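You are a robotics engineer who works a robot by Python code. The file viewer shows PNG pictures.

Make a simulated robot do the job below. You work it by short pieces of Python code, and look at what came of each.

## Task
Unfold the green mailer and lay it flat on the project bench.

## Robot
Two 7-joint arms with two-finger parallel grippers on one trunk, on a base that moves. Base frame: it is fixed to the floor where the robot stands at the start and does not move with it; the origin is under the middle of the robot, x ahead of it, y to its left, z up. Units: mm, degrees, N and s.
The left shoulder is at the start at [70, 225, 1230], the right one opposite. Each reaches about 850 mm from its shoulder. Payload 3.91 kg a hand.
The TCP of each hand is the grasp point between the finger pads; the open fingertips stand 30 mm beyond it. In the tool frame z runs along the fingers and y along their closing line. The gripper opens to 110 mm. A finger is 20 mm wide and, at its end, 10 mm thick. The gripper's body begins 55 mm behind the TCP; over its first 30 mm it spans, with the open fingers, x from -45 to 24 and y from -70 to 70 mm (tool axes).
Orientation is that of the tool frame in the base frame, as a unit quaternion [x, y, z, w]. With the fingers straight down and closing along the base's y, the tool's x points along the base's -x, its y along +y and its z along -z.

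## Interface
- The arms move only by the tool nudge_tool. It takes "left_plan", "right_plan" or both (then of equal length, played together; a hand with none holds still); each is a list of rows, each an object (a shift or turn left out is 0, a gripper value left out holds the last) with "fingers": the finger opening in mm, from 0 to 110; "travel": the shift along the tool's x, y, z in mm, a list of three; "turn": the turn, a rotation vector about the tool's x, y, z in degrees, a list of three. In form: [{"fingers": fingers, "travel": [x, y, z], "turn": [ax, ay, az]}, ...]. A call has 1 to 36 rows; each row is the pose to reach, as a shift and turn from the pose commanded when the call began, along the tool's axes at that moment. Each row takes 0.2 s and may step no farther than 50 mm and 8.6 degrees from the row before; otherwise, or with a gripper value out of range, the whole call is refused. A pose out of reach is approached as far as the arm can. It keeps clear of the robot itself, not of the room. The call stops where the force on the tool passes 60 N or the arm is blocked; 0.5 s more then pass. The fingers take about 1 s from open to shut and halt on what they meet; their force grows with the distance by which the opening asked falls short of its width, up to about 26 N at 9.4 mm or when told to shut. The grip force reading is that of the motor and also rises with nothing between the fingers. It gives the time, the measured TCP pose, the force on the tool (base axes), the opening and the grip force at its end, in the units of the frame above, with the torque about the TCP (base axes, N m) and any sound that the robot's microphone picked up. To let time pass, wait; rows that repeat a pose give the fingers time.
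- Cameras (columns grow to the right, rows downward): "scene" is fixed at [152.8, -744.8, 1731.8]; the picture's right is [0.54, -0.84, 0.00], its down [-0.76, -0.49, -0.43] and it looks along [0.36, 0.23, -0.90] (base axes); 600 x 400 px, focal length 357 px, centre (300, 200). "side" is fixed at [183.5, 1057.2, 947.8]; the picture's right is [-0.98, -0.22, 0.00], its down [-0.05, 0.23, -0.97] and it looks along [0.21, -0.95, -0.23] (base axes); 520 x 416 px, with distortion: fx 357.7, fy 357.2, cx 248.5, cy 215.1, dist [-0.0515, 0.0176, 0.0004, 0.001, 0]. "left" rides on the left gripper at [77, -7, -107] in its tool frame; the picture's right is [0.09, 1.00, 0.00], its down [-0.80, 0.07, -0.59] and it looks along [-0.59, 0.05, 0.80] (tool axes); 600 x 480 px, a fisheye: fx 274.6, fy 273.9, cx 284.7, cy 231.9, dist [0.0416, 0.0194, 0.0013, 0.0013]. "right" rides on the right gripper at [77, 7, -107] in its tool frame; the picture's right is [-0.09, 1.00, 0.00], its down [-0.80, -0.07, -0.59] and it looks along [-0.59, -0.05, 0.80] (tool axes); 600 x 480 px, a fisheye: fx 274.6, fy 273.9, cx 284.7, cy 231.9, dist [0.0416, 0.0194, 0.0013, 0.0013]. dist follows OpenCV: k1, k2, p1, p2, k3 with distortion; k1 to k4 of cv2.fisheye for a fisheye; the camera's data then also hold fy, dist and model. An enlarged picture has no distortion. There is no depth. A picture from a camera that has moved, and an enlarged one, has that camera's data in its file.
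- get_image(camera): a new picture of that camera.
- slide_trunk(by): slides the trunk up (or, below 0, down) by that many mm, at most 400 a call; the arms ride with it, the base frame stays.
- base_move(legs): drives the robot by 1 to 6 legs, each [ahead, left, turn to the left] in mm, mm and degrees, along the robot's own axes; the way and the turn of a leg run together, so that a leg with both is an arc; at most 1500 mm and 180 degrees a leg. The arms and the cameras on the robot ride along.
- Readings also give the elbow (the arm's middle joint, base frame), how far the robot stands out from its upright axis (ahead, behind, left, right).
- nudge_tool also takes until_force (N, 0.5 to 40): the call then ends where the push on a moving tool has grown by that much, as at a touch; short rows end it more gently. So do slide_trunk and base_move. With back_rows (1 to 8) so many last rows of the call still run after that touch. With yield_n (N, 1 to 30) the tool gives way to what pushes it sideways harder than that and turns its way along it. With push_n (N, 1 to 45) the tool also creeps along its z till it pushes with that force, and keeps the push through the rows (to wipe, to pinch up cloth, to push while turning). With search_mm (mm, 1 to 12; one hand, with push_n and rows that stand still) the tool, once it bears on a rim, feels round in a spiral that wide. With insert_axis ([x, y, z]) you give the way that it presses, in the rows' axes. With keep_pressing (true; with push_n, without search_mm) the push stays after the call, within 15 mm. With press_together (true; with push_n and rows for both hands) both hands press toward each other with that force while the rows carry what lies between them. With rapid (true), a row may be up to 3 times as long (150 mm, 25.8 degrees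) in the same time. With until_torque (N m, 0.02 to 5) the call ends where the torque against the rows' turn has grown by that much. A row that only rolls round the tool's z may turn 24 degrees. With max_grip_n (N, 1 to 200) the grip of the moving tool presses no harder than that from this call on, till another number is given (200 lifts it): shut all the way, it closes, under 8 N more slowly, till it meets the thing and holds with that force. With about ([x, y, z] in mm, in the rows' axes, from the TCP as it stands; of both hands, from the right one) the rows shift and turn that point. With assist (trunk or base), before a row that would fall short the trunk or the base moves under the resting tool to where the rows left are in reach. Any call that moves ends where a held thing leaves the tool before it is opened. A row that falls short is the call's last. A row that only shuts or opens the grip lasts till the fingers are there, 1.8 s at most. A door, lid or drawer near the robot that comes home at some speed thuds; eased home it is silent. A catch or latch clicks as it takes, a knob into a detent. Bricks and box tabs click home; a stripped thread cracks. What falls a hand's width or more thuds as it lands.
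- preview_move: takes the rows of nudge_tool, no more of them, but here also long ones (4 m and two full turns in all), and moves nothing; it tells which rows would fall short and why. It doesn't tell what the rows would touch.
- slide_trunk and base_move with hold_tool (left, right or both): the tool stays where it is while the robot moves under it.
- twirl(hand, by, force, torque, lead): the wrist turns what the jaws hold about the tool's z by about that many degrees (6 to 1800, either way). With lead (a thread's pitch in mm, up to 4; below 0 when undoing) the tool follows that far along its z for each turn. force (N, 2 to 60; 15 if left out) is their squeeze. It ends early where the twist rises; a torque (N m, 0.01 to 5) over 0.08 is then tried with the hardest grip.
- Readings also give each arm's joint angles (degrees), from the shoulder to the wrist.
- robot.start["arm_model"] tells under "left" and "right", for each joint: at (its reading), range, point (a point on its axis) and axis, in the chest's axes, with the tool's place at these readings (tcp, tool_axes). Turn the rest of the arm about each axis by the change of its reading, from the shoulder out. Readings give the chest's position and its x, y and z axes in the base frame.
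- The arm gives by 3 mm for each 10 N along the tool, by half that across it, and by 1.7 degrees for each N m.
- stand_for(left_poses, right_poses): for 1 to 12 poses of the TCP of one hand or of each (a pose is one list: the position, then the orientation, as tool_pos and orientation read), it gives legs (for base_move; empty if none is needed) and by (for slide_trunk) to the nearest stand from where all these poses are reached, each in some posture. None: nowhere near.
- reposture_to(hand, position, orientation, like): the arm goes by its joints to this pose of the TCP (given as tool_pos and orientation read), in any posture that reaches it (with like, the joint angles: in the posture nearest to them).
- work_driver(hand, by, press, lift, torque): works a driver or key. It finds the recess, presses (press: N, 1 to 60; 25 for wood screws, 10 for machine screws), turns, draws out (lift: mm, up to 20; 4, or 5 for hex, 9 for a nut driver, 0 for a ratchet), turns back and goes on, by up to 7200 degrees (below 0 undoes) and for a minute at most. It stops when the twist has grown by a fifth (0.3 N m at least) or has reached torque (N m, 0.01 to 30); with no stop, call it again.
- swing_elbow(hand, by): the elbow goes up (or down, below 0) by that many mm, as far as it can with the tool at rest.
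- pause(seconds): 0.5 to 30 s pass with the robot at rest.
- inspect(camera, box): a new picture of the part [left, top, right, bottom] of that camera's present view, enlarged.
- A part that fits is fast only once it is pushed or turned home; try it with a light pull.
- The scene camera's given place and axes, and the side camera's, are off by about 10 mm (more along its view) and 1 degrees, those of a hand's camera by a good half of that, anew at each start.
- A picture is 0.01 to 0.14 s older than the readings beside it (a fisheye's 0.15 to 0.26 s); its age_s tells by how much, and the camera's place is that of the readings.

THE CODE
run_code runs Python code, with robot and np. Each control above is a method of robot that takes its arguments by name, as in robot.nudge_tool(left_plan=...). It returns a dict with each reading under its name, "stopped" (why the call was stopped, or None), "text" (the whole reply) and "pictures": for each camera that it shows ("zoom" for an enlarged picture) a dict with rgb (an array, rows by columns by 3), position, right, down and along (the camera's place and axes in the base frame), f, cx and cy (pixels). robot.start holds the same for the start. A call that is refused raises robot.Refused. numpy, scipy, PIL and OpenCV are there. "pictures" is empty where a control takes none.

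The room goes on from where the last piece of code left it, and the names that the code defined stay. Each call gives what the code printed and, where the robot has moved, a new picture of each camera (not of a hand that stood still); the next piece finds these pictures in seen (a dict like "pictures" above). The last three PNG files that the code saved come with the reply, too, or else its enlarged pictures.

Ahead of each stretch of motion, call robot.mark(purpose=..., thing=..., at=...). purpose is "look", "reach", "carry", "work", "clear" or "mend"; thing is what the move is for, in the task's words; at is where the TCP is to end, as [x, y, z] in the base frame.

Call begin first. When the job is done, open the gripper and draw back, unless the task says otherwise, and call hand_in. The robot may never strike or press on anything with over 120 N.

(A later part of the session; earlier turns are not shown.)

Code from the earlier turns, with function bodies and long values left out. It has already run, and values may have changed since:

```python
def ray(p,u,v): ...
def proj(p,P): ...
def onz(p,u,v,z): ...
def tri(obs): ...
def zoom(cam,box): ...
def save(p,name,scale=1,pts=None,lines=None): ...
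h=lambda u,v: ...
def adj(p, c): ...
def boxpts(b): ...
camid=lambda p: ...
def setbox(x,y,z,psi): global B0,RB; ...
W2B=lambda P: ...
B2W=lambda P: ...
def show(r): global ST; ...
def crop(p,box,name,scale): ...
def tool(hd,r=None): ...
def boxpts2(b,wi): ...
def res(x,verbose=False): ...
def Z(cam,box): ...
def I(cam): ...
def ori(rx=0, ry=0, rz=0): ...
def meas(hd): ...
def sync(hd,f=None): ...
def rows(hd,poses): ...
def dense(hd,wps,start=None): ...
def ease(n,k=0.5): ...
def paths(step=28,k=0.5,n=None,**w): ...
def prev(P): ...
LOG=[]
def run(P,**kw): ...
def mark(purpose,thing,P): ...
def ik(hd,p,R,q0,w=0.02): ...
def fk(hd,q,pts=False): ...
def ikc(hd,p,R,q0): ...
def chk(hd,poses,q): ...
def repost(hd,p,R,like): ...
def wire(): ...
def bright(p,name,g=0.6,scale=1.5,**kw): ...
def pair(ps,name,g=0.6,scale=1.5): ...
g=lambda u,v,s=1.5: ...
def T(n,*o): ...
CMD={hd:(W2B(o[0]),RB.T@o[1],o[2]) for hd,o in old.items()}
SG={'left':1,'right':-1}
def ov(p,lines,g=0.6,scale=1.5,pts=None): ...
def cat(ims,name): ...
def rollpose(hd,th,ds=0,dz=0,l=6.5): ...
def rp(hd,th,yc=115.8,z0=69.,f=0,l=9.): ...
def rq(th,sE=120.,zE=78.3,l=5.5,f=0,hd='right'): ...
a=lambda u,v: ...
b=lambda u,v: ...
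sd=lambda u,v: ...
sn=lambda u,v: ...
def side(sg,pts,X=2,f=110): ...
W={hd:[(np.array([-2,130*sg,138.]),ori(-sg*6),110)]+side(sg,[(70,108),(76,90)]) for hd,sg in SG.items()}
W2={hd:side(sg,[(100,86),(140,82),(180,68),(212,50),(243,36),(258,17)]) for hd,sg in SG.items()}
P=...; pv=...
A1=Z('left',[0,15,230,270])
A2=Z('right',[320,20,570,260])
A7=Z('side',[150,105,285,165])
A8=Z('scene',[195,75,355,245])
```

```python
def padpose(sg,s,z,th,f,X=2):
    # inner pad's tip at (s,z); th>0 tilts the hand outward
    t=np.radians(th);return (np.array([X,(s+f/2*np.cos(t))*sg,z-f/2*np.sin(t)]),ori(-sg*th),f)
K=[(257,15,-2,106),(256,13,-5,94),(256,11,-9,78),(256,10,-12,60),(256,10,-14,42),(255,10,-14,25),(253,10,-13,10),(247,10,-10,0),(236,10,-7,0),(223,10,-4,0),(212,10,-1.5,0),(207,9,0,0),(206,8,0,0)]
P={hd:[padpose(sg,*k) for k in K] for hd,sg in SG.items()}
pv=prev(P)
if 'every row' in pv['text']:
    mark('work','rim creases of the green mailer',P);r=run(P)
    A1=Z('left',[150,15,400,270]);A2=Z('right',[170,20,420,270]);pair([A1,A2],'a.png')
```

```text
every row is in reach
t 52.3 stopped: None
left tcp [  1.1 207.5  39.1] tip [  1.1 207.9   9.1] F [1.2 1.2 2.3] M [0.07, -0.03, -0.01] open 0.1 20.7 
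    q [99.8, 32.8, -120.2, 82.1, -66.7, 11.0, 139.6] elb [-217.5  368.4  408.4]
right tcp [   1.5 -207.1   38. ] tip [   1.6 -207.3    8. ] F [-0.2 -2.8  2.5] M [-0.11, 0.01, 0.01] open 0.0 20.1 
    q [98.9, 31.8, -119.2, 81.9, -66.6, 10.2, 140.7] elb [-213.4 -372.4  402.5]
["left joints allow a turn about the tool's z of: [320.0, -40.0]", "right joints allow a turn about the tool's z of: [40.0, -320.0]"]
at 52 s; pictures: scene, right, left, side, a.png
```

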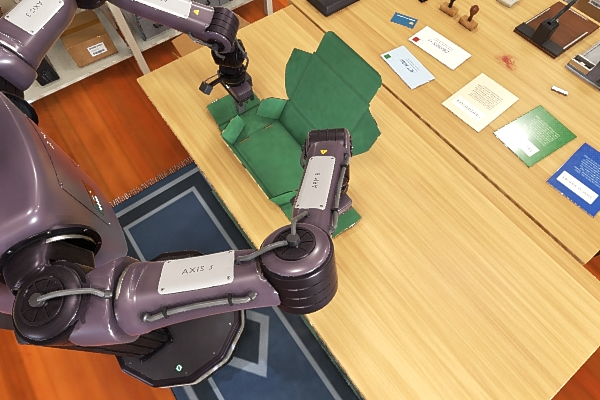

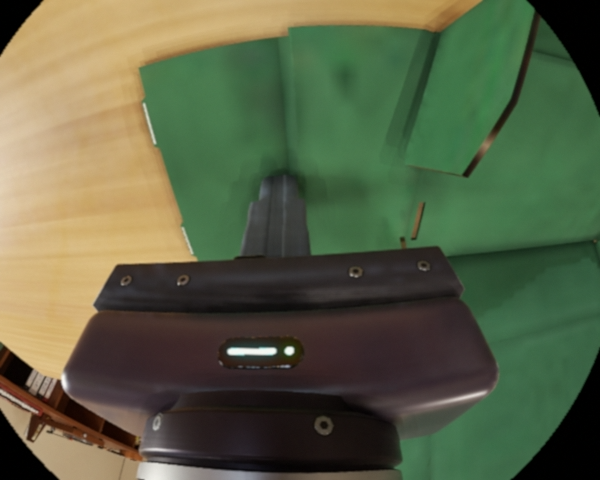

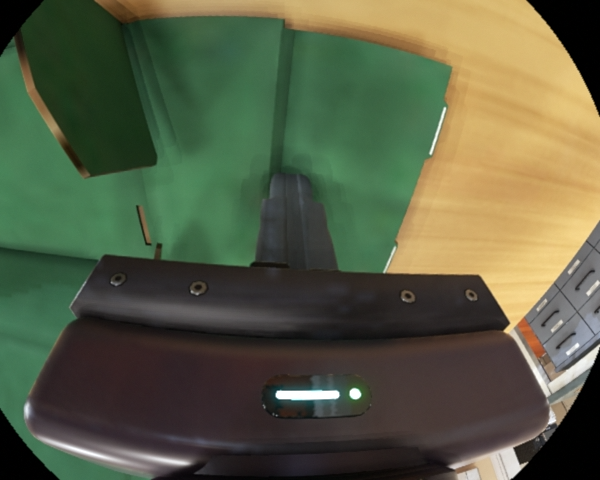

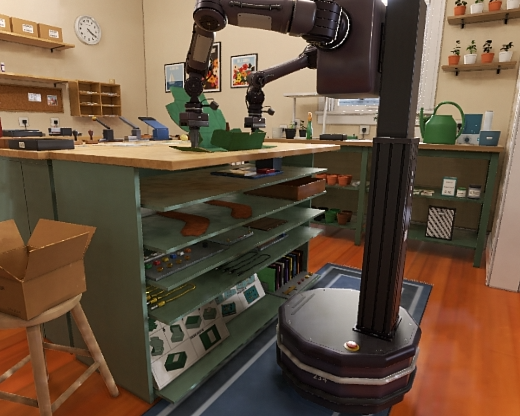

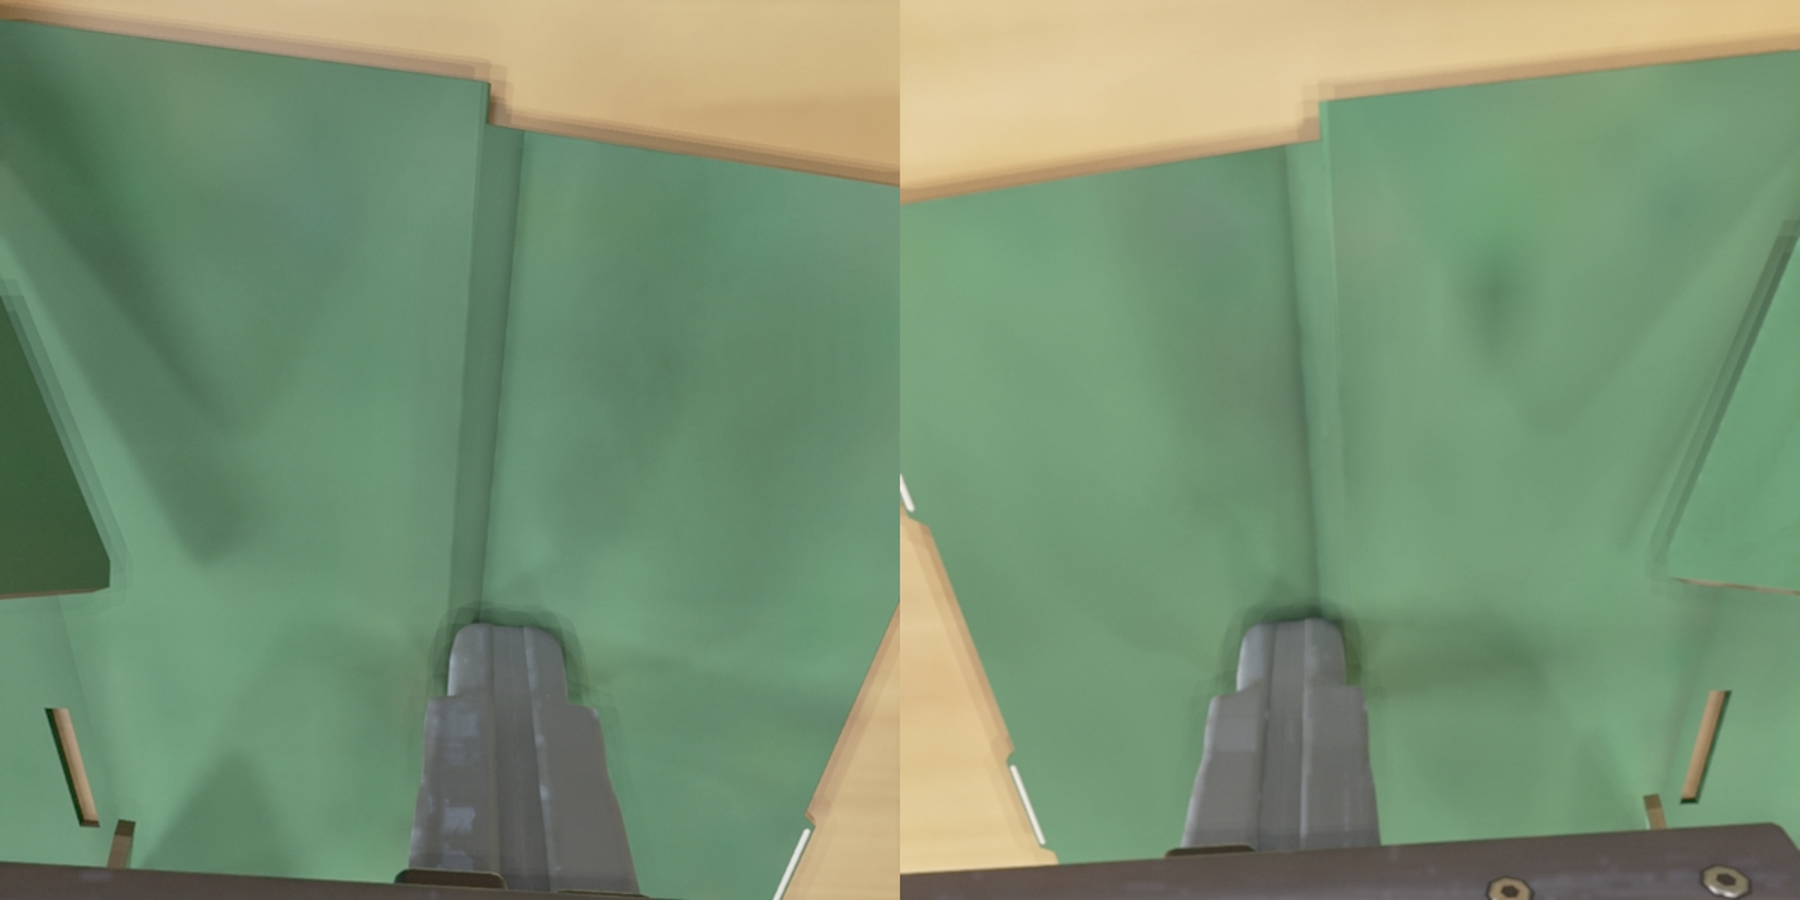

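```python
P={hd:[(np.array([2,s*sg,z]),ori(),0) for s,z in((204,7.5),(202.5,6.5),(202.5,5),(202.5,5),(202.5,5),(202.5,5),(202.5,5))] for hd,sg in SG.items()}
mark('work','rim creases of the green mailer',P);r=run(P,push_n=28)
A1=Z('left',[150,15,400,270]);A2=Z('right',[170,20,420,270]);pair([A1,A2],'a.png')
A7=Z('side',[150,105,285,165]);bright(A7,'b.png',0.7,3)
```

```text
t 54.2 stopped: None
left tcp [  0.9 206.4  35.8] tip [  0.8 206.7   5.8] F [-4.6  9.7 23. ] M [0.23, 0.08, 0.04] open 0.1 20.6 
    q [98.7, 31.6, -120.1, 80.0, -66.7, 11.2, 138.7] elb [-214.1  362.8  402.6]
right tcp [   2.4 -207.3   35.3] tip [   2.6 -207.6    5.3] F [ -6.3 -11.3  24.1] M [-0.26, 0.21, 0.09] open 0.0 20.2 
    q [98.2, 30.5, -119.1, 79.9, -67.0, 10.5, 140.1] elb [-209.2 -366.7  400.4]
["left joints allow a turn about the tool's z of: [320.0, -40.0]", "right joints allow a turn about the tool's z of: [40.0, -320.0]"]
at 54 s; pictures: scene, left, side, a.png, b.png
```

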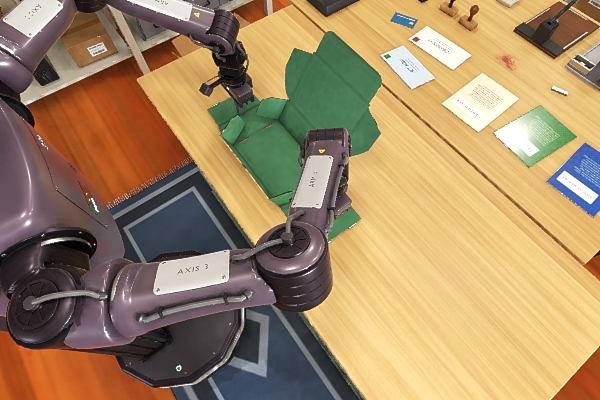

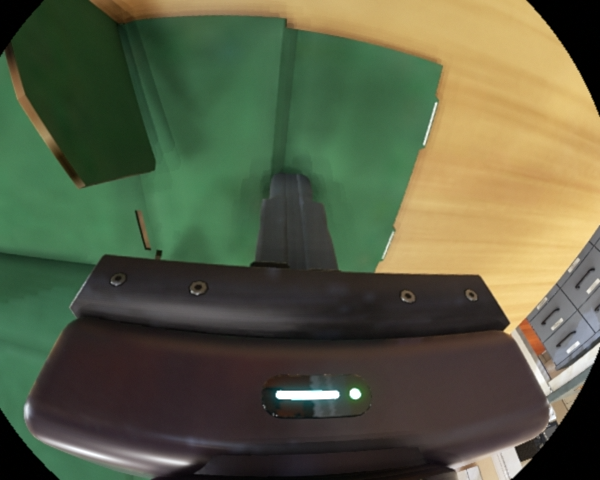

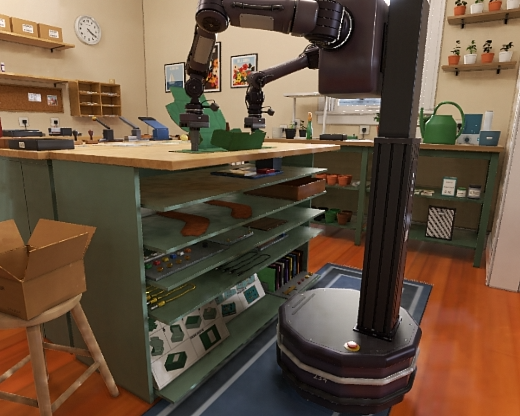

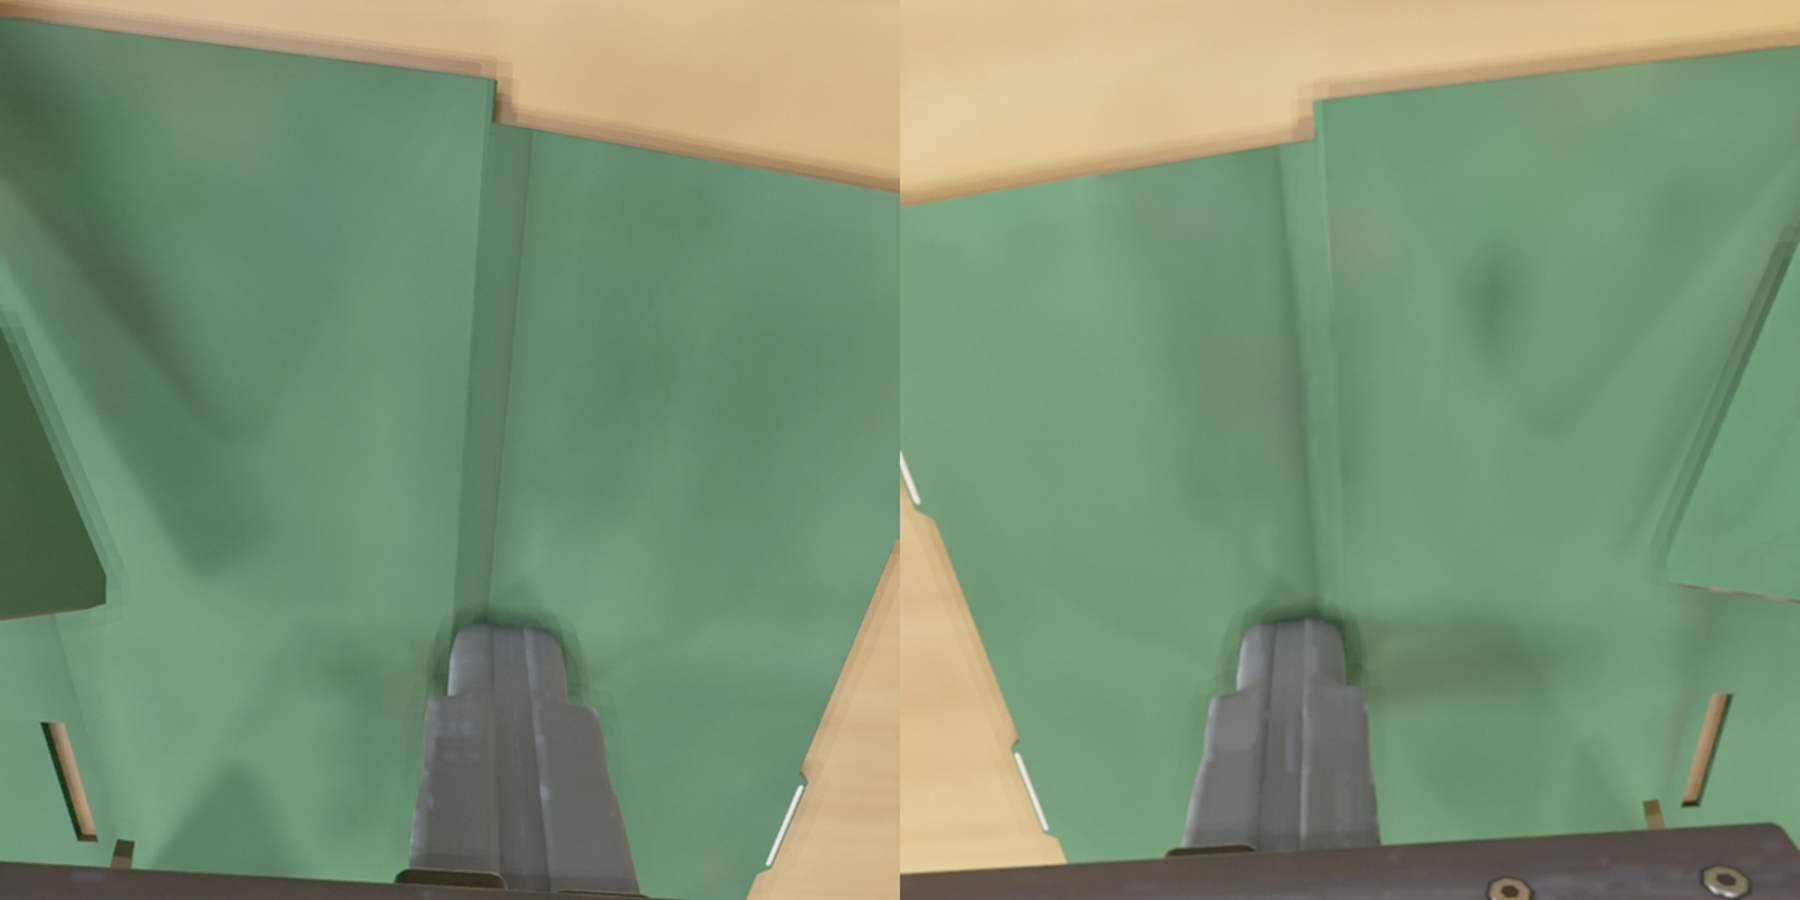

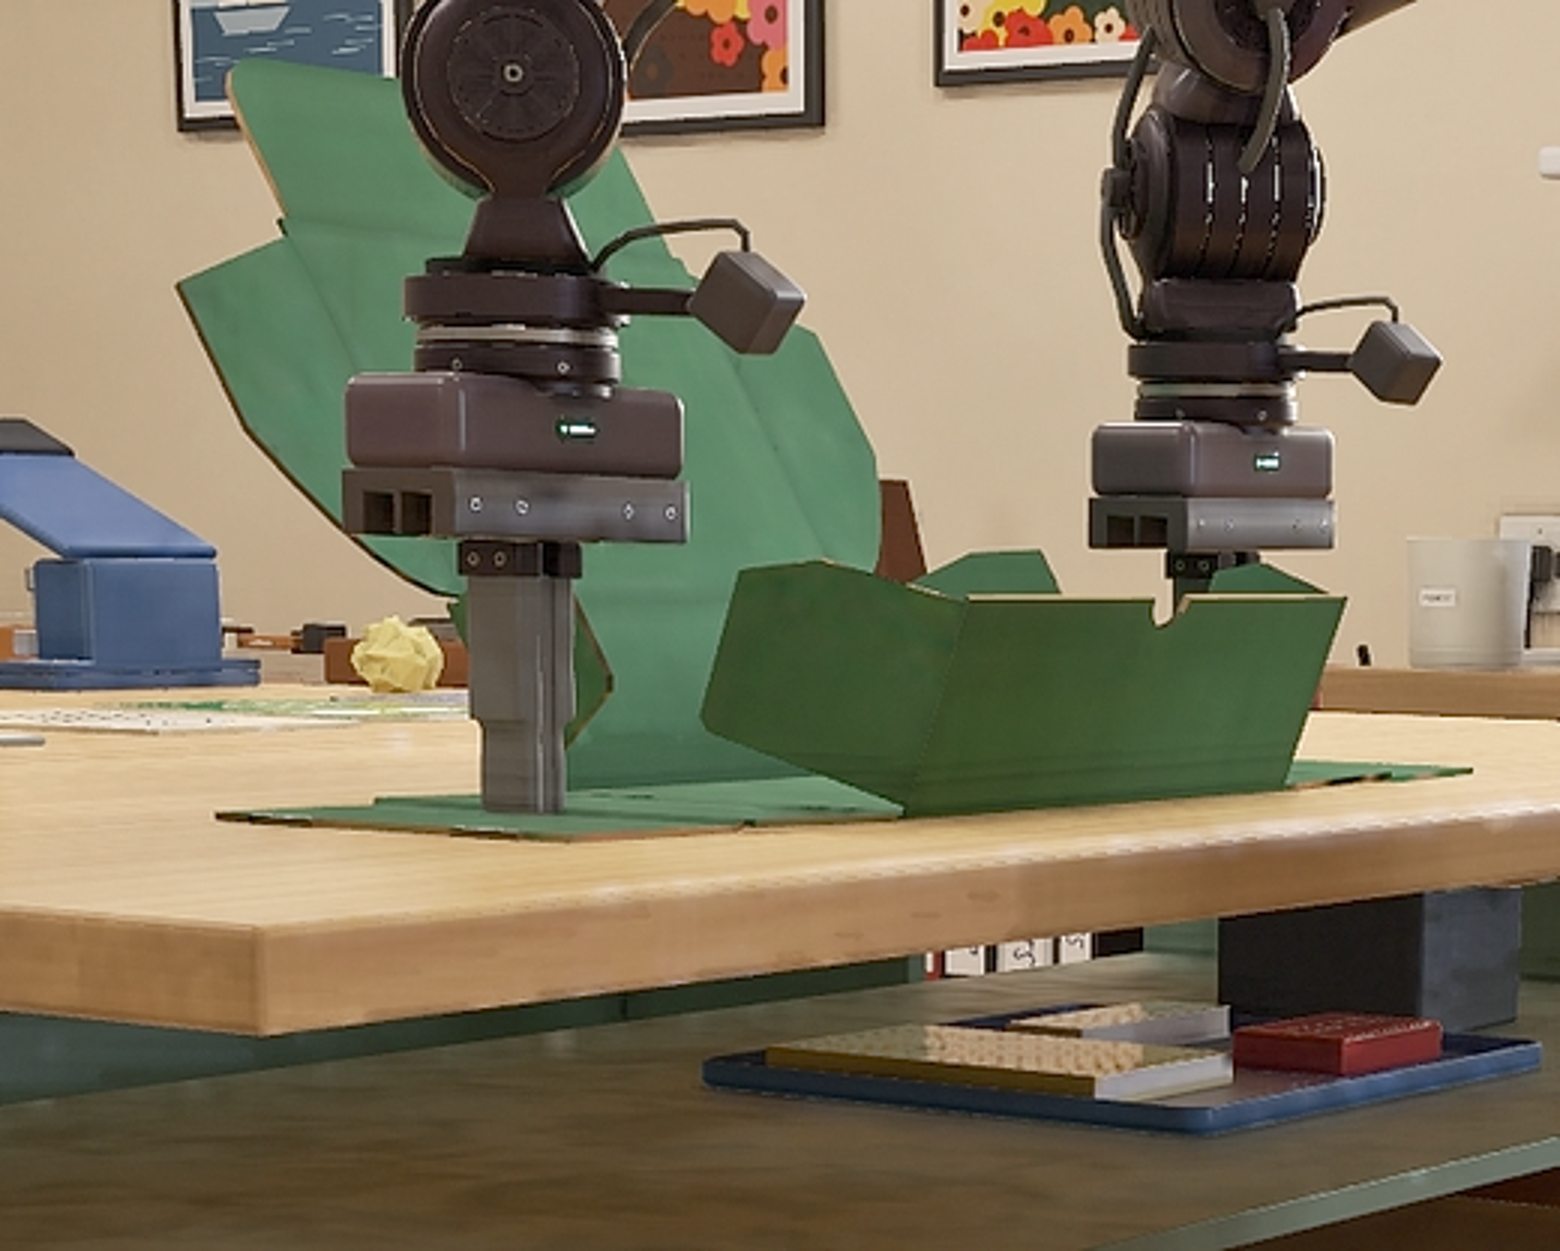

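```python
def raw(plans,**kw):
    r=robot.nudge_tool(**{hd+'_plan':x for hd,x in plans.items()},**kw);show(r);LOG.append({k:v for k,v in r.items() if k!='pictures'})
    for hd in plans: sync(hd,plans[hd][-1].get('fingers',CMD[hd][2]))
    return r
robot.mark(purpose='work',thing='rim creases of the green mailer',at=B2W([2,200,33]).round().tolist())
r=raw({hd:[{'travel':[0,-sg*d,0]} for d in(1.5,3,4.5,6,7,7.5,7.5,7.5)] for hd,sg in SG.items()},push_n=32)
A1=Z('left',[150,15,400,270]);A2=Z('right',[170,20,420,270]);pair([A1,A2],'a.png')
A7=Z('side',[160,135,240,165]);bright(A7,'b.png',0.7,3)
```

```text
t 55.9 stopped: None
left tcp [  1.9 205.8  35. ] tip [  2.  206.7   5.1] F [-2.2 22.1 31.4] M [0.62, 0.15, -0.12] open 0.1 20.7 
    q [98.4, 30.7, -120.0, 79.4, -67.2, 10.4, 139.3] elb [-210.5  357.3  402.6]
right tcp [   2.3 -205.6   35.8] tip [   2.6 -206.5    5.9] F [ -1.2 -27.   32.6] M [-0.68, 0.15, 0.1] open 0.0 20.3 
    q [97.8, 29.6, -119.0, 79.1, -67.5, 9.8, 140.5] elb [-207.7 -364.4  400.3]
["left joints allow a turn about the tool's z of: [320.0, -40.0]", "right joints allow a turn about the tool's z of: [40.0, -320.0]"]
at 56 s; pictures: scene, side, a.png, b.png
```

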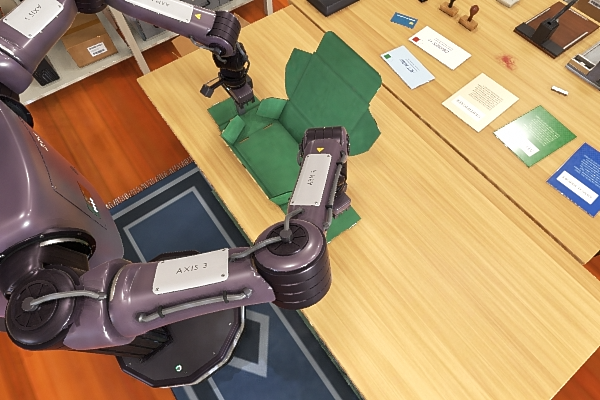

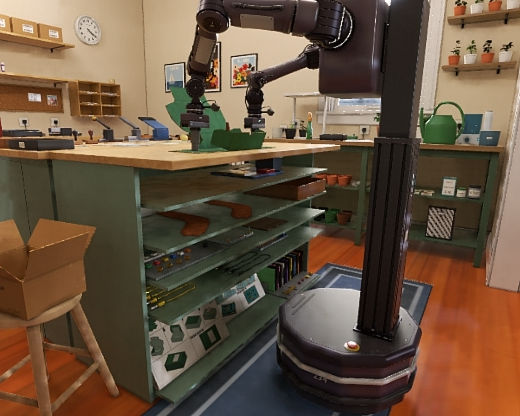

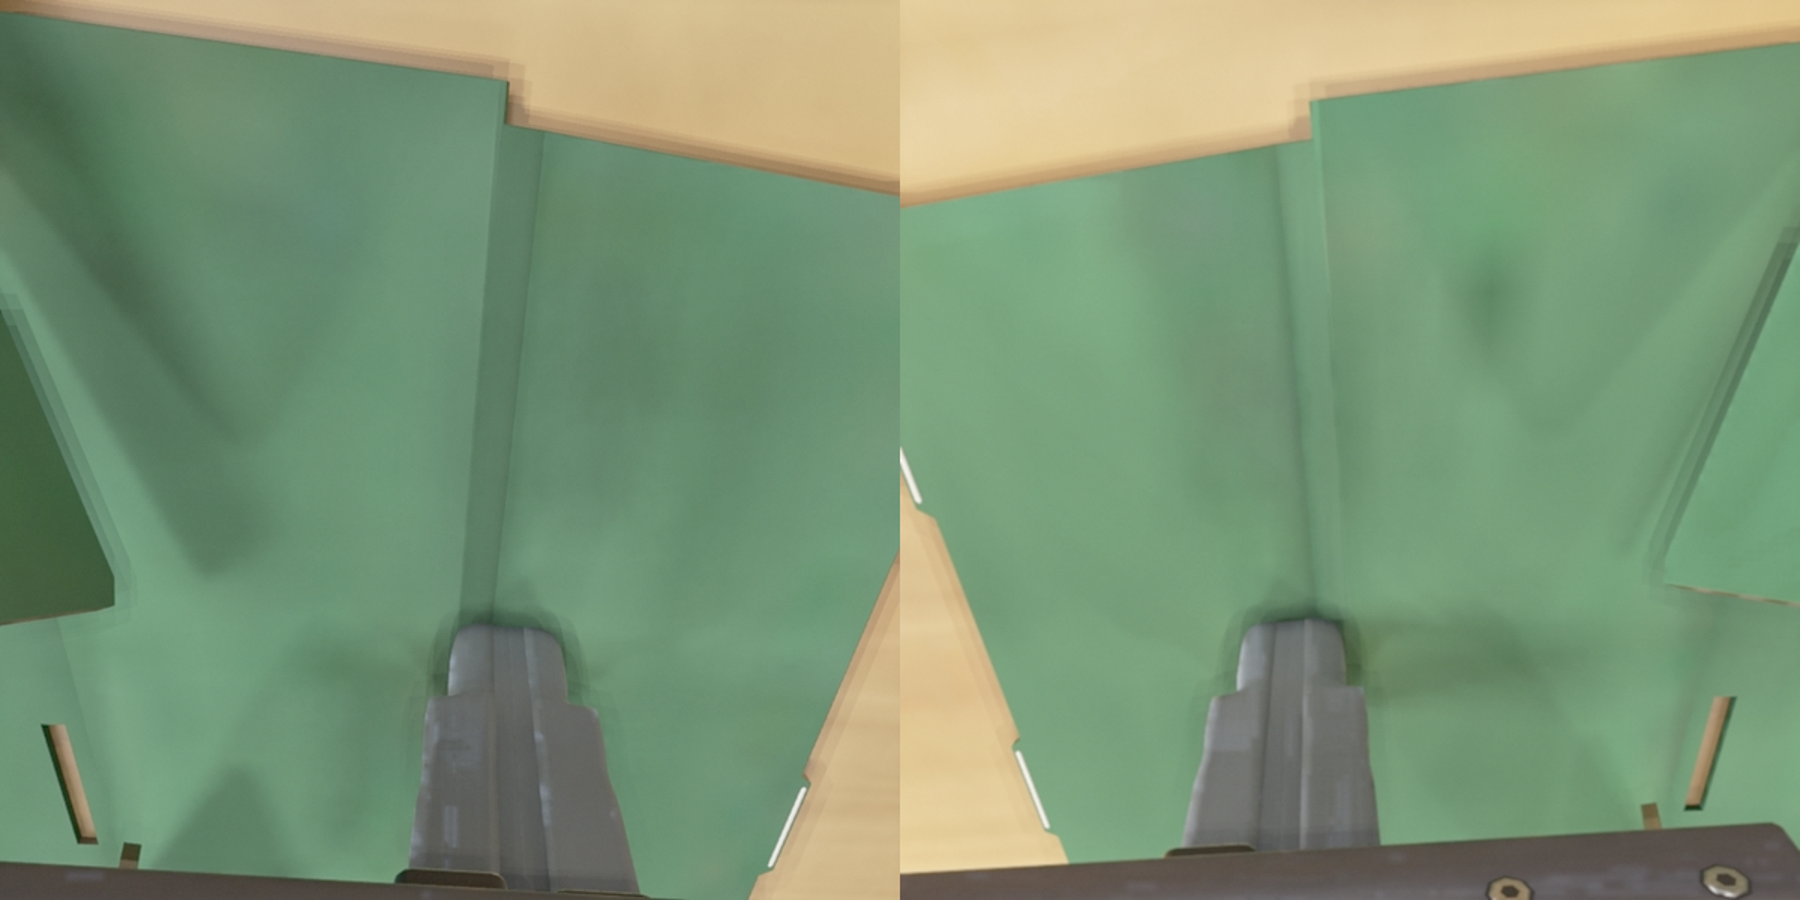

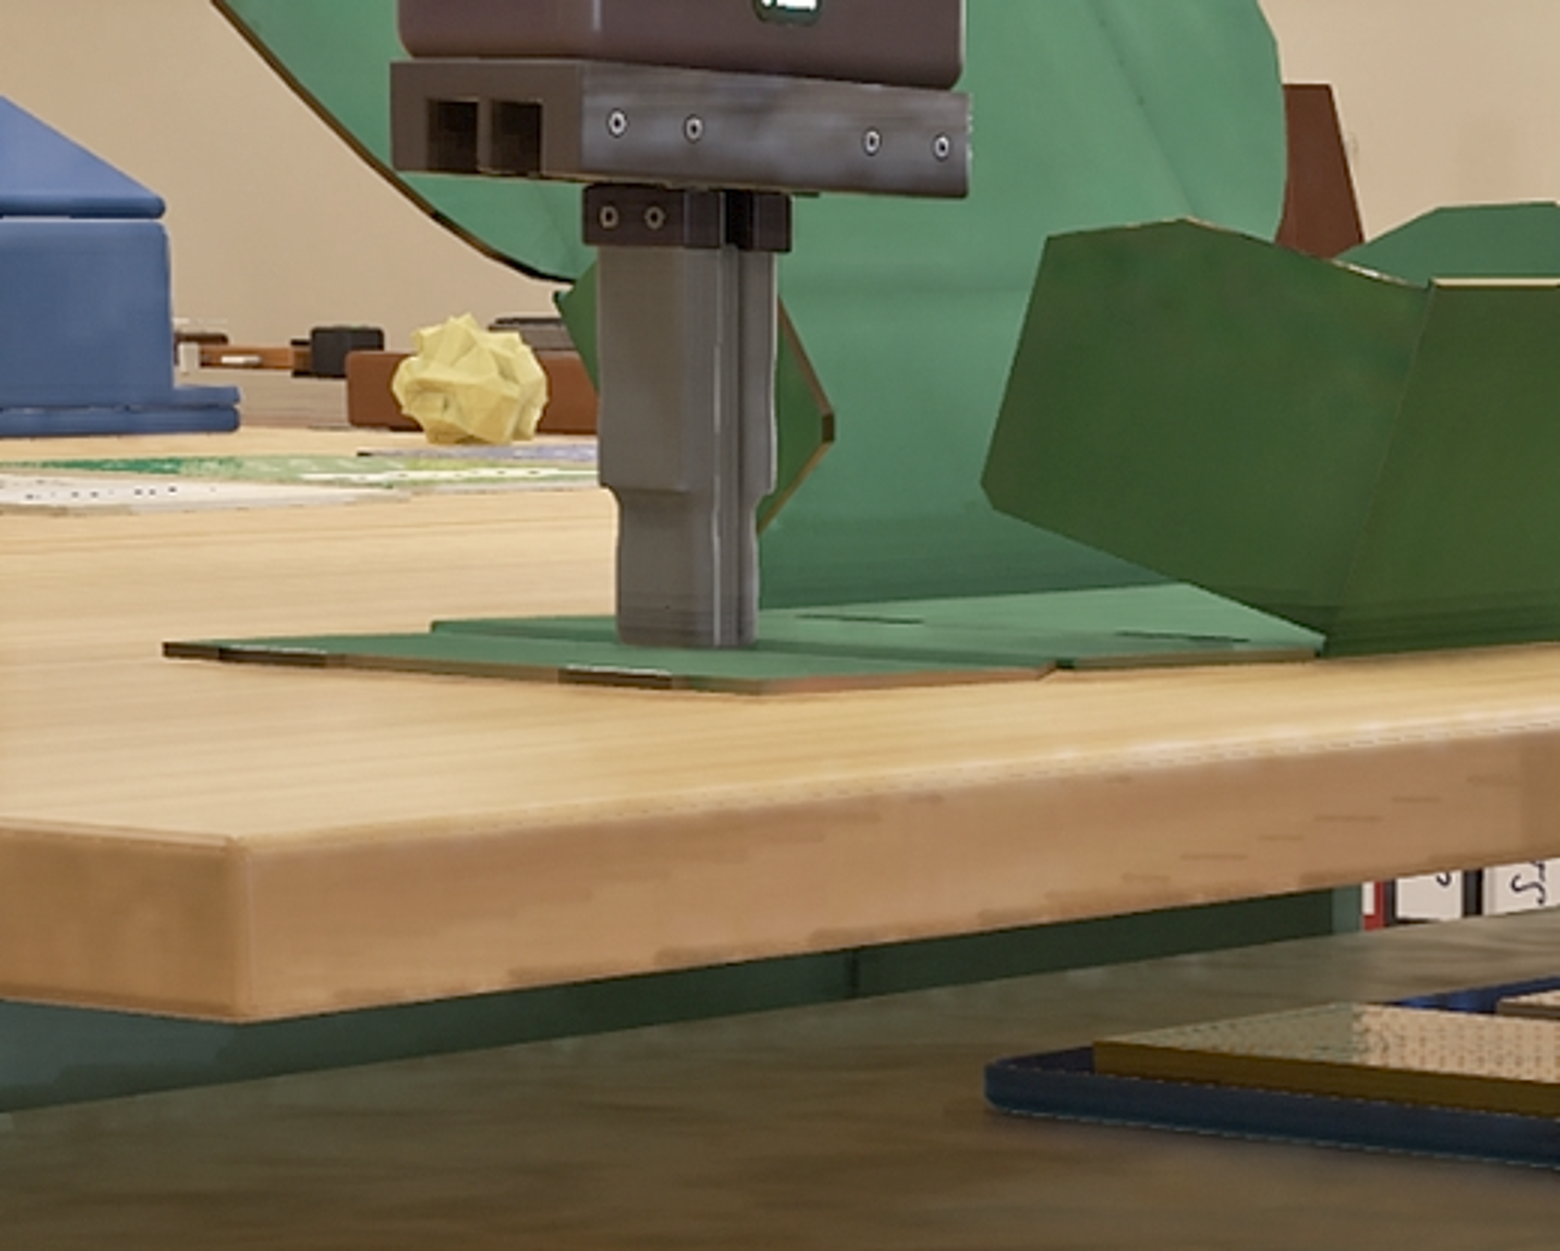

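```python
robot.mark(purpose='clear',thing='side walls of the green mailer',at=B2W([2,200,65]).round().tolist())
r=raw({hd:[{'travel':[0,sg*d,-u]} for d,u in((4,3),(8,7),(10,12),(9,20),(6,30),(4,38),(3,42))] for hd,sg in SG.items()})
A7=Z('side',[150,115,285,170]);bright(A7,'b.png',0.7,3)
```

```text
t 58.3 stopped: None
left tcp [  0.8 201.2  57.7] tip [  0.8 201.2  27.7] F [ 0.5  0.3 -1.2] M [-0.01, -0.0, 0.04] open 0.1 19.8 
    q [100.9, 33.2, -117.7, 83.3, -69.4, 11.2, 139.8] elb [-219.9  368.6  413.6]
right tcp [   2.5 -199.4   59.4] tip [   2.5 -199.4   29.4] F [-0.  -0.4  0.1] M [-0.02, 0.02, -0.01] open 0.0 20.2 
    q [100.3, 31.9, -116.6, 82.9, -69.7, 10.8, 141.1] elb [-215.  -373.4  411.5]
["left joints allow a turn about the tool's z of: [320.0, -40.0]", "right joints allow a turn about the tool's z of: [30.0, -320.0]"]
at 58 s; pictures: scene, right, left, side, b.png
```

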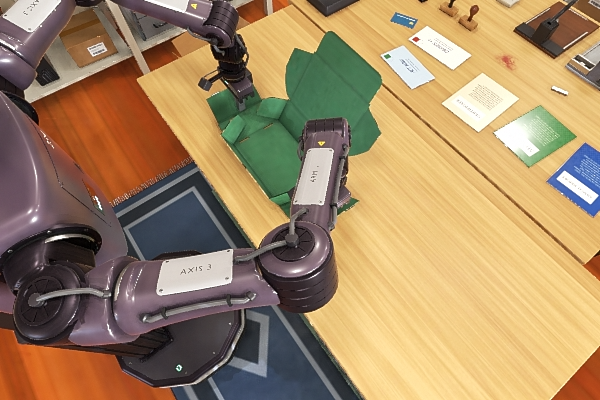

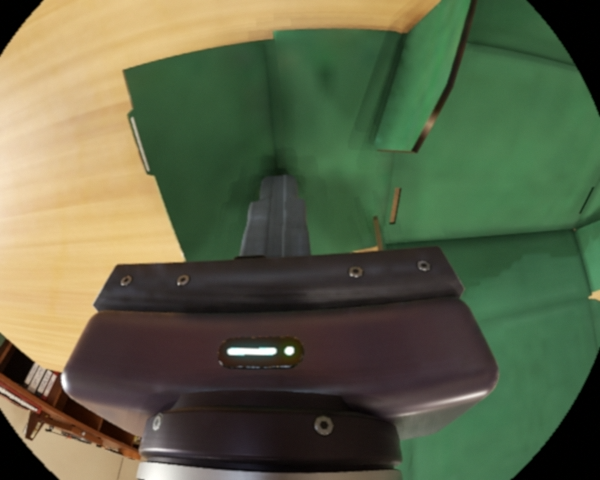

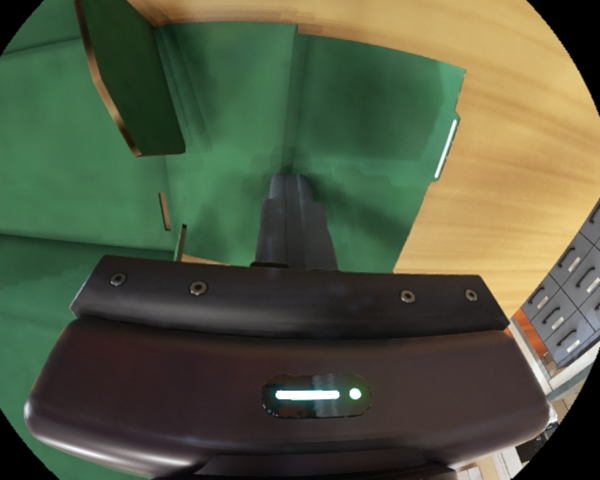

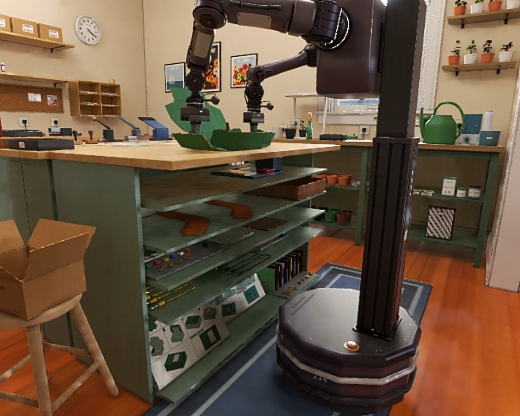

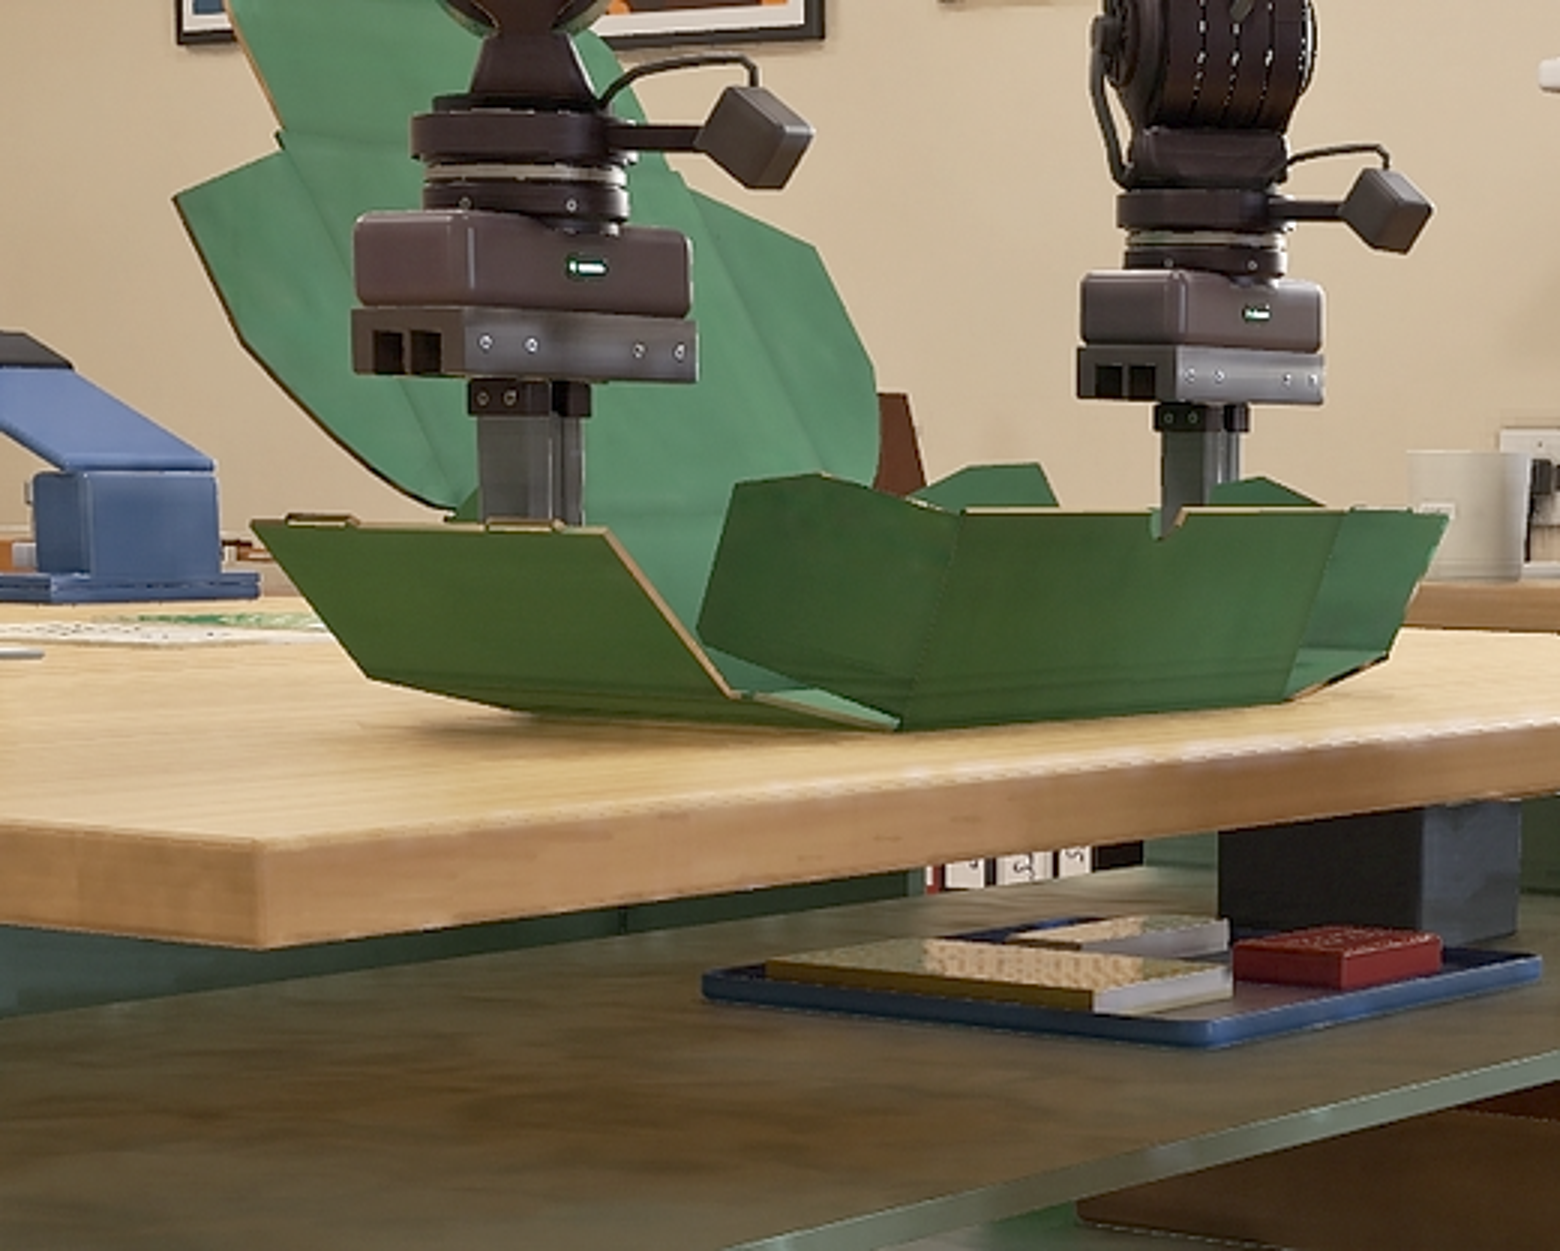

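```python
def sp(sg,s,z,th,f,X=0): return (np.array([X,s*sg,z]),ori(-sg*th),f)
W={hd:[sp(sg,204,62,5,0),sp(sg,217,104,17,8),sp(sg,242,124,29,45),sp(sg,257,113,35,55)] for hd,sg in SG.items()}
P=paths(n=10,**W);pv=prev(P)
if 'every row' in pv['text']:
    mark('reach','inner walls of the green mailer',P);r=run(P)
    A1=Z('left',[100,15,400,270]);A2=Z('right',[170,20,470,270]);pair([A1,A2],'a.png')
    A7=Z('side',[150,110,285,170]);bright(A7,'b.png',0.7,2.5)
    A8=Z('scene',[195,75,375,255]);bright(A8,'c.png',0.8,2.5)
```

```text
every row is in reach
t 61.3 stopped: None
left tcp [ -1.6 273.6 137.2] tip [ -1.7 256.6 112.6] F [ 0.7 -0.3  0.1] M [-0.04, -0.01, 0.0] open 54.9 0.0 
    q [101.9, 56.8, -110.5, 79.4, -64.7, 39.9, 118.7] elb [-298.9  460.1  403.8]
right tcp [  -1.5 -272.9  137.1] tip [  -1.4 -255.7  112.6] F [-0.6  0.1  0.1] M [0.02, 0.03, -0.06] open 54.6 0.1 
    q [100.7, 57.5, -108.8, 81.5, -63.6, 38.4, 120.7] elb [-301.7 -471.8  403.3]
["left joints allow a turn about the tool's z of: [310.0, -60.0]", "right joints allow a turn about the tool's z of: [60.0, -310.0]"]
at 61 s; pictures: scene, right, left, side, a.png, b.png, c.png
```

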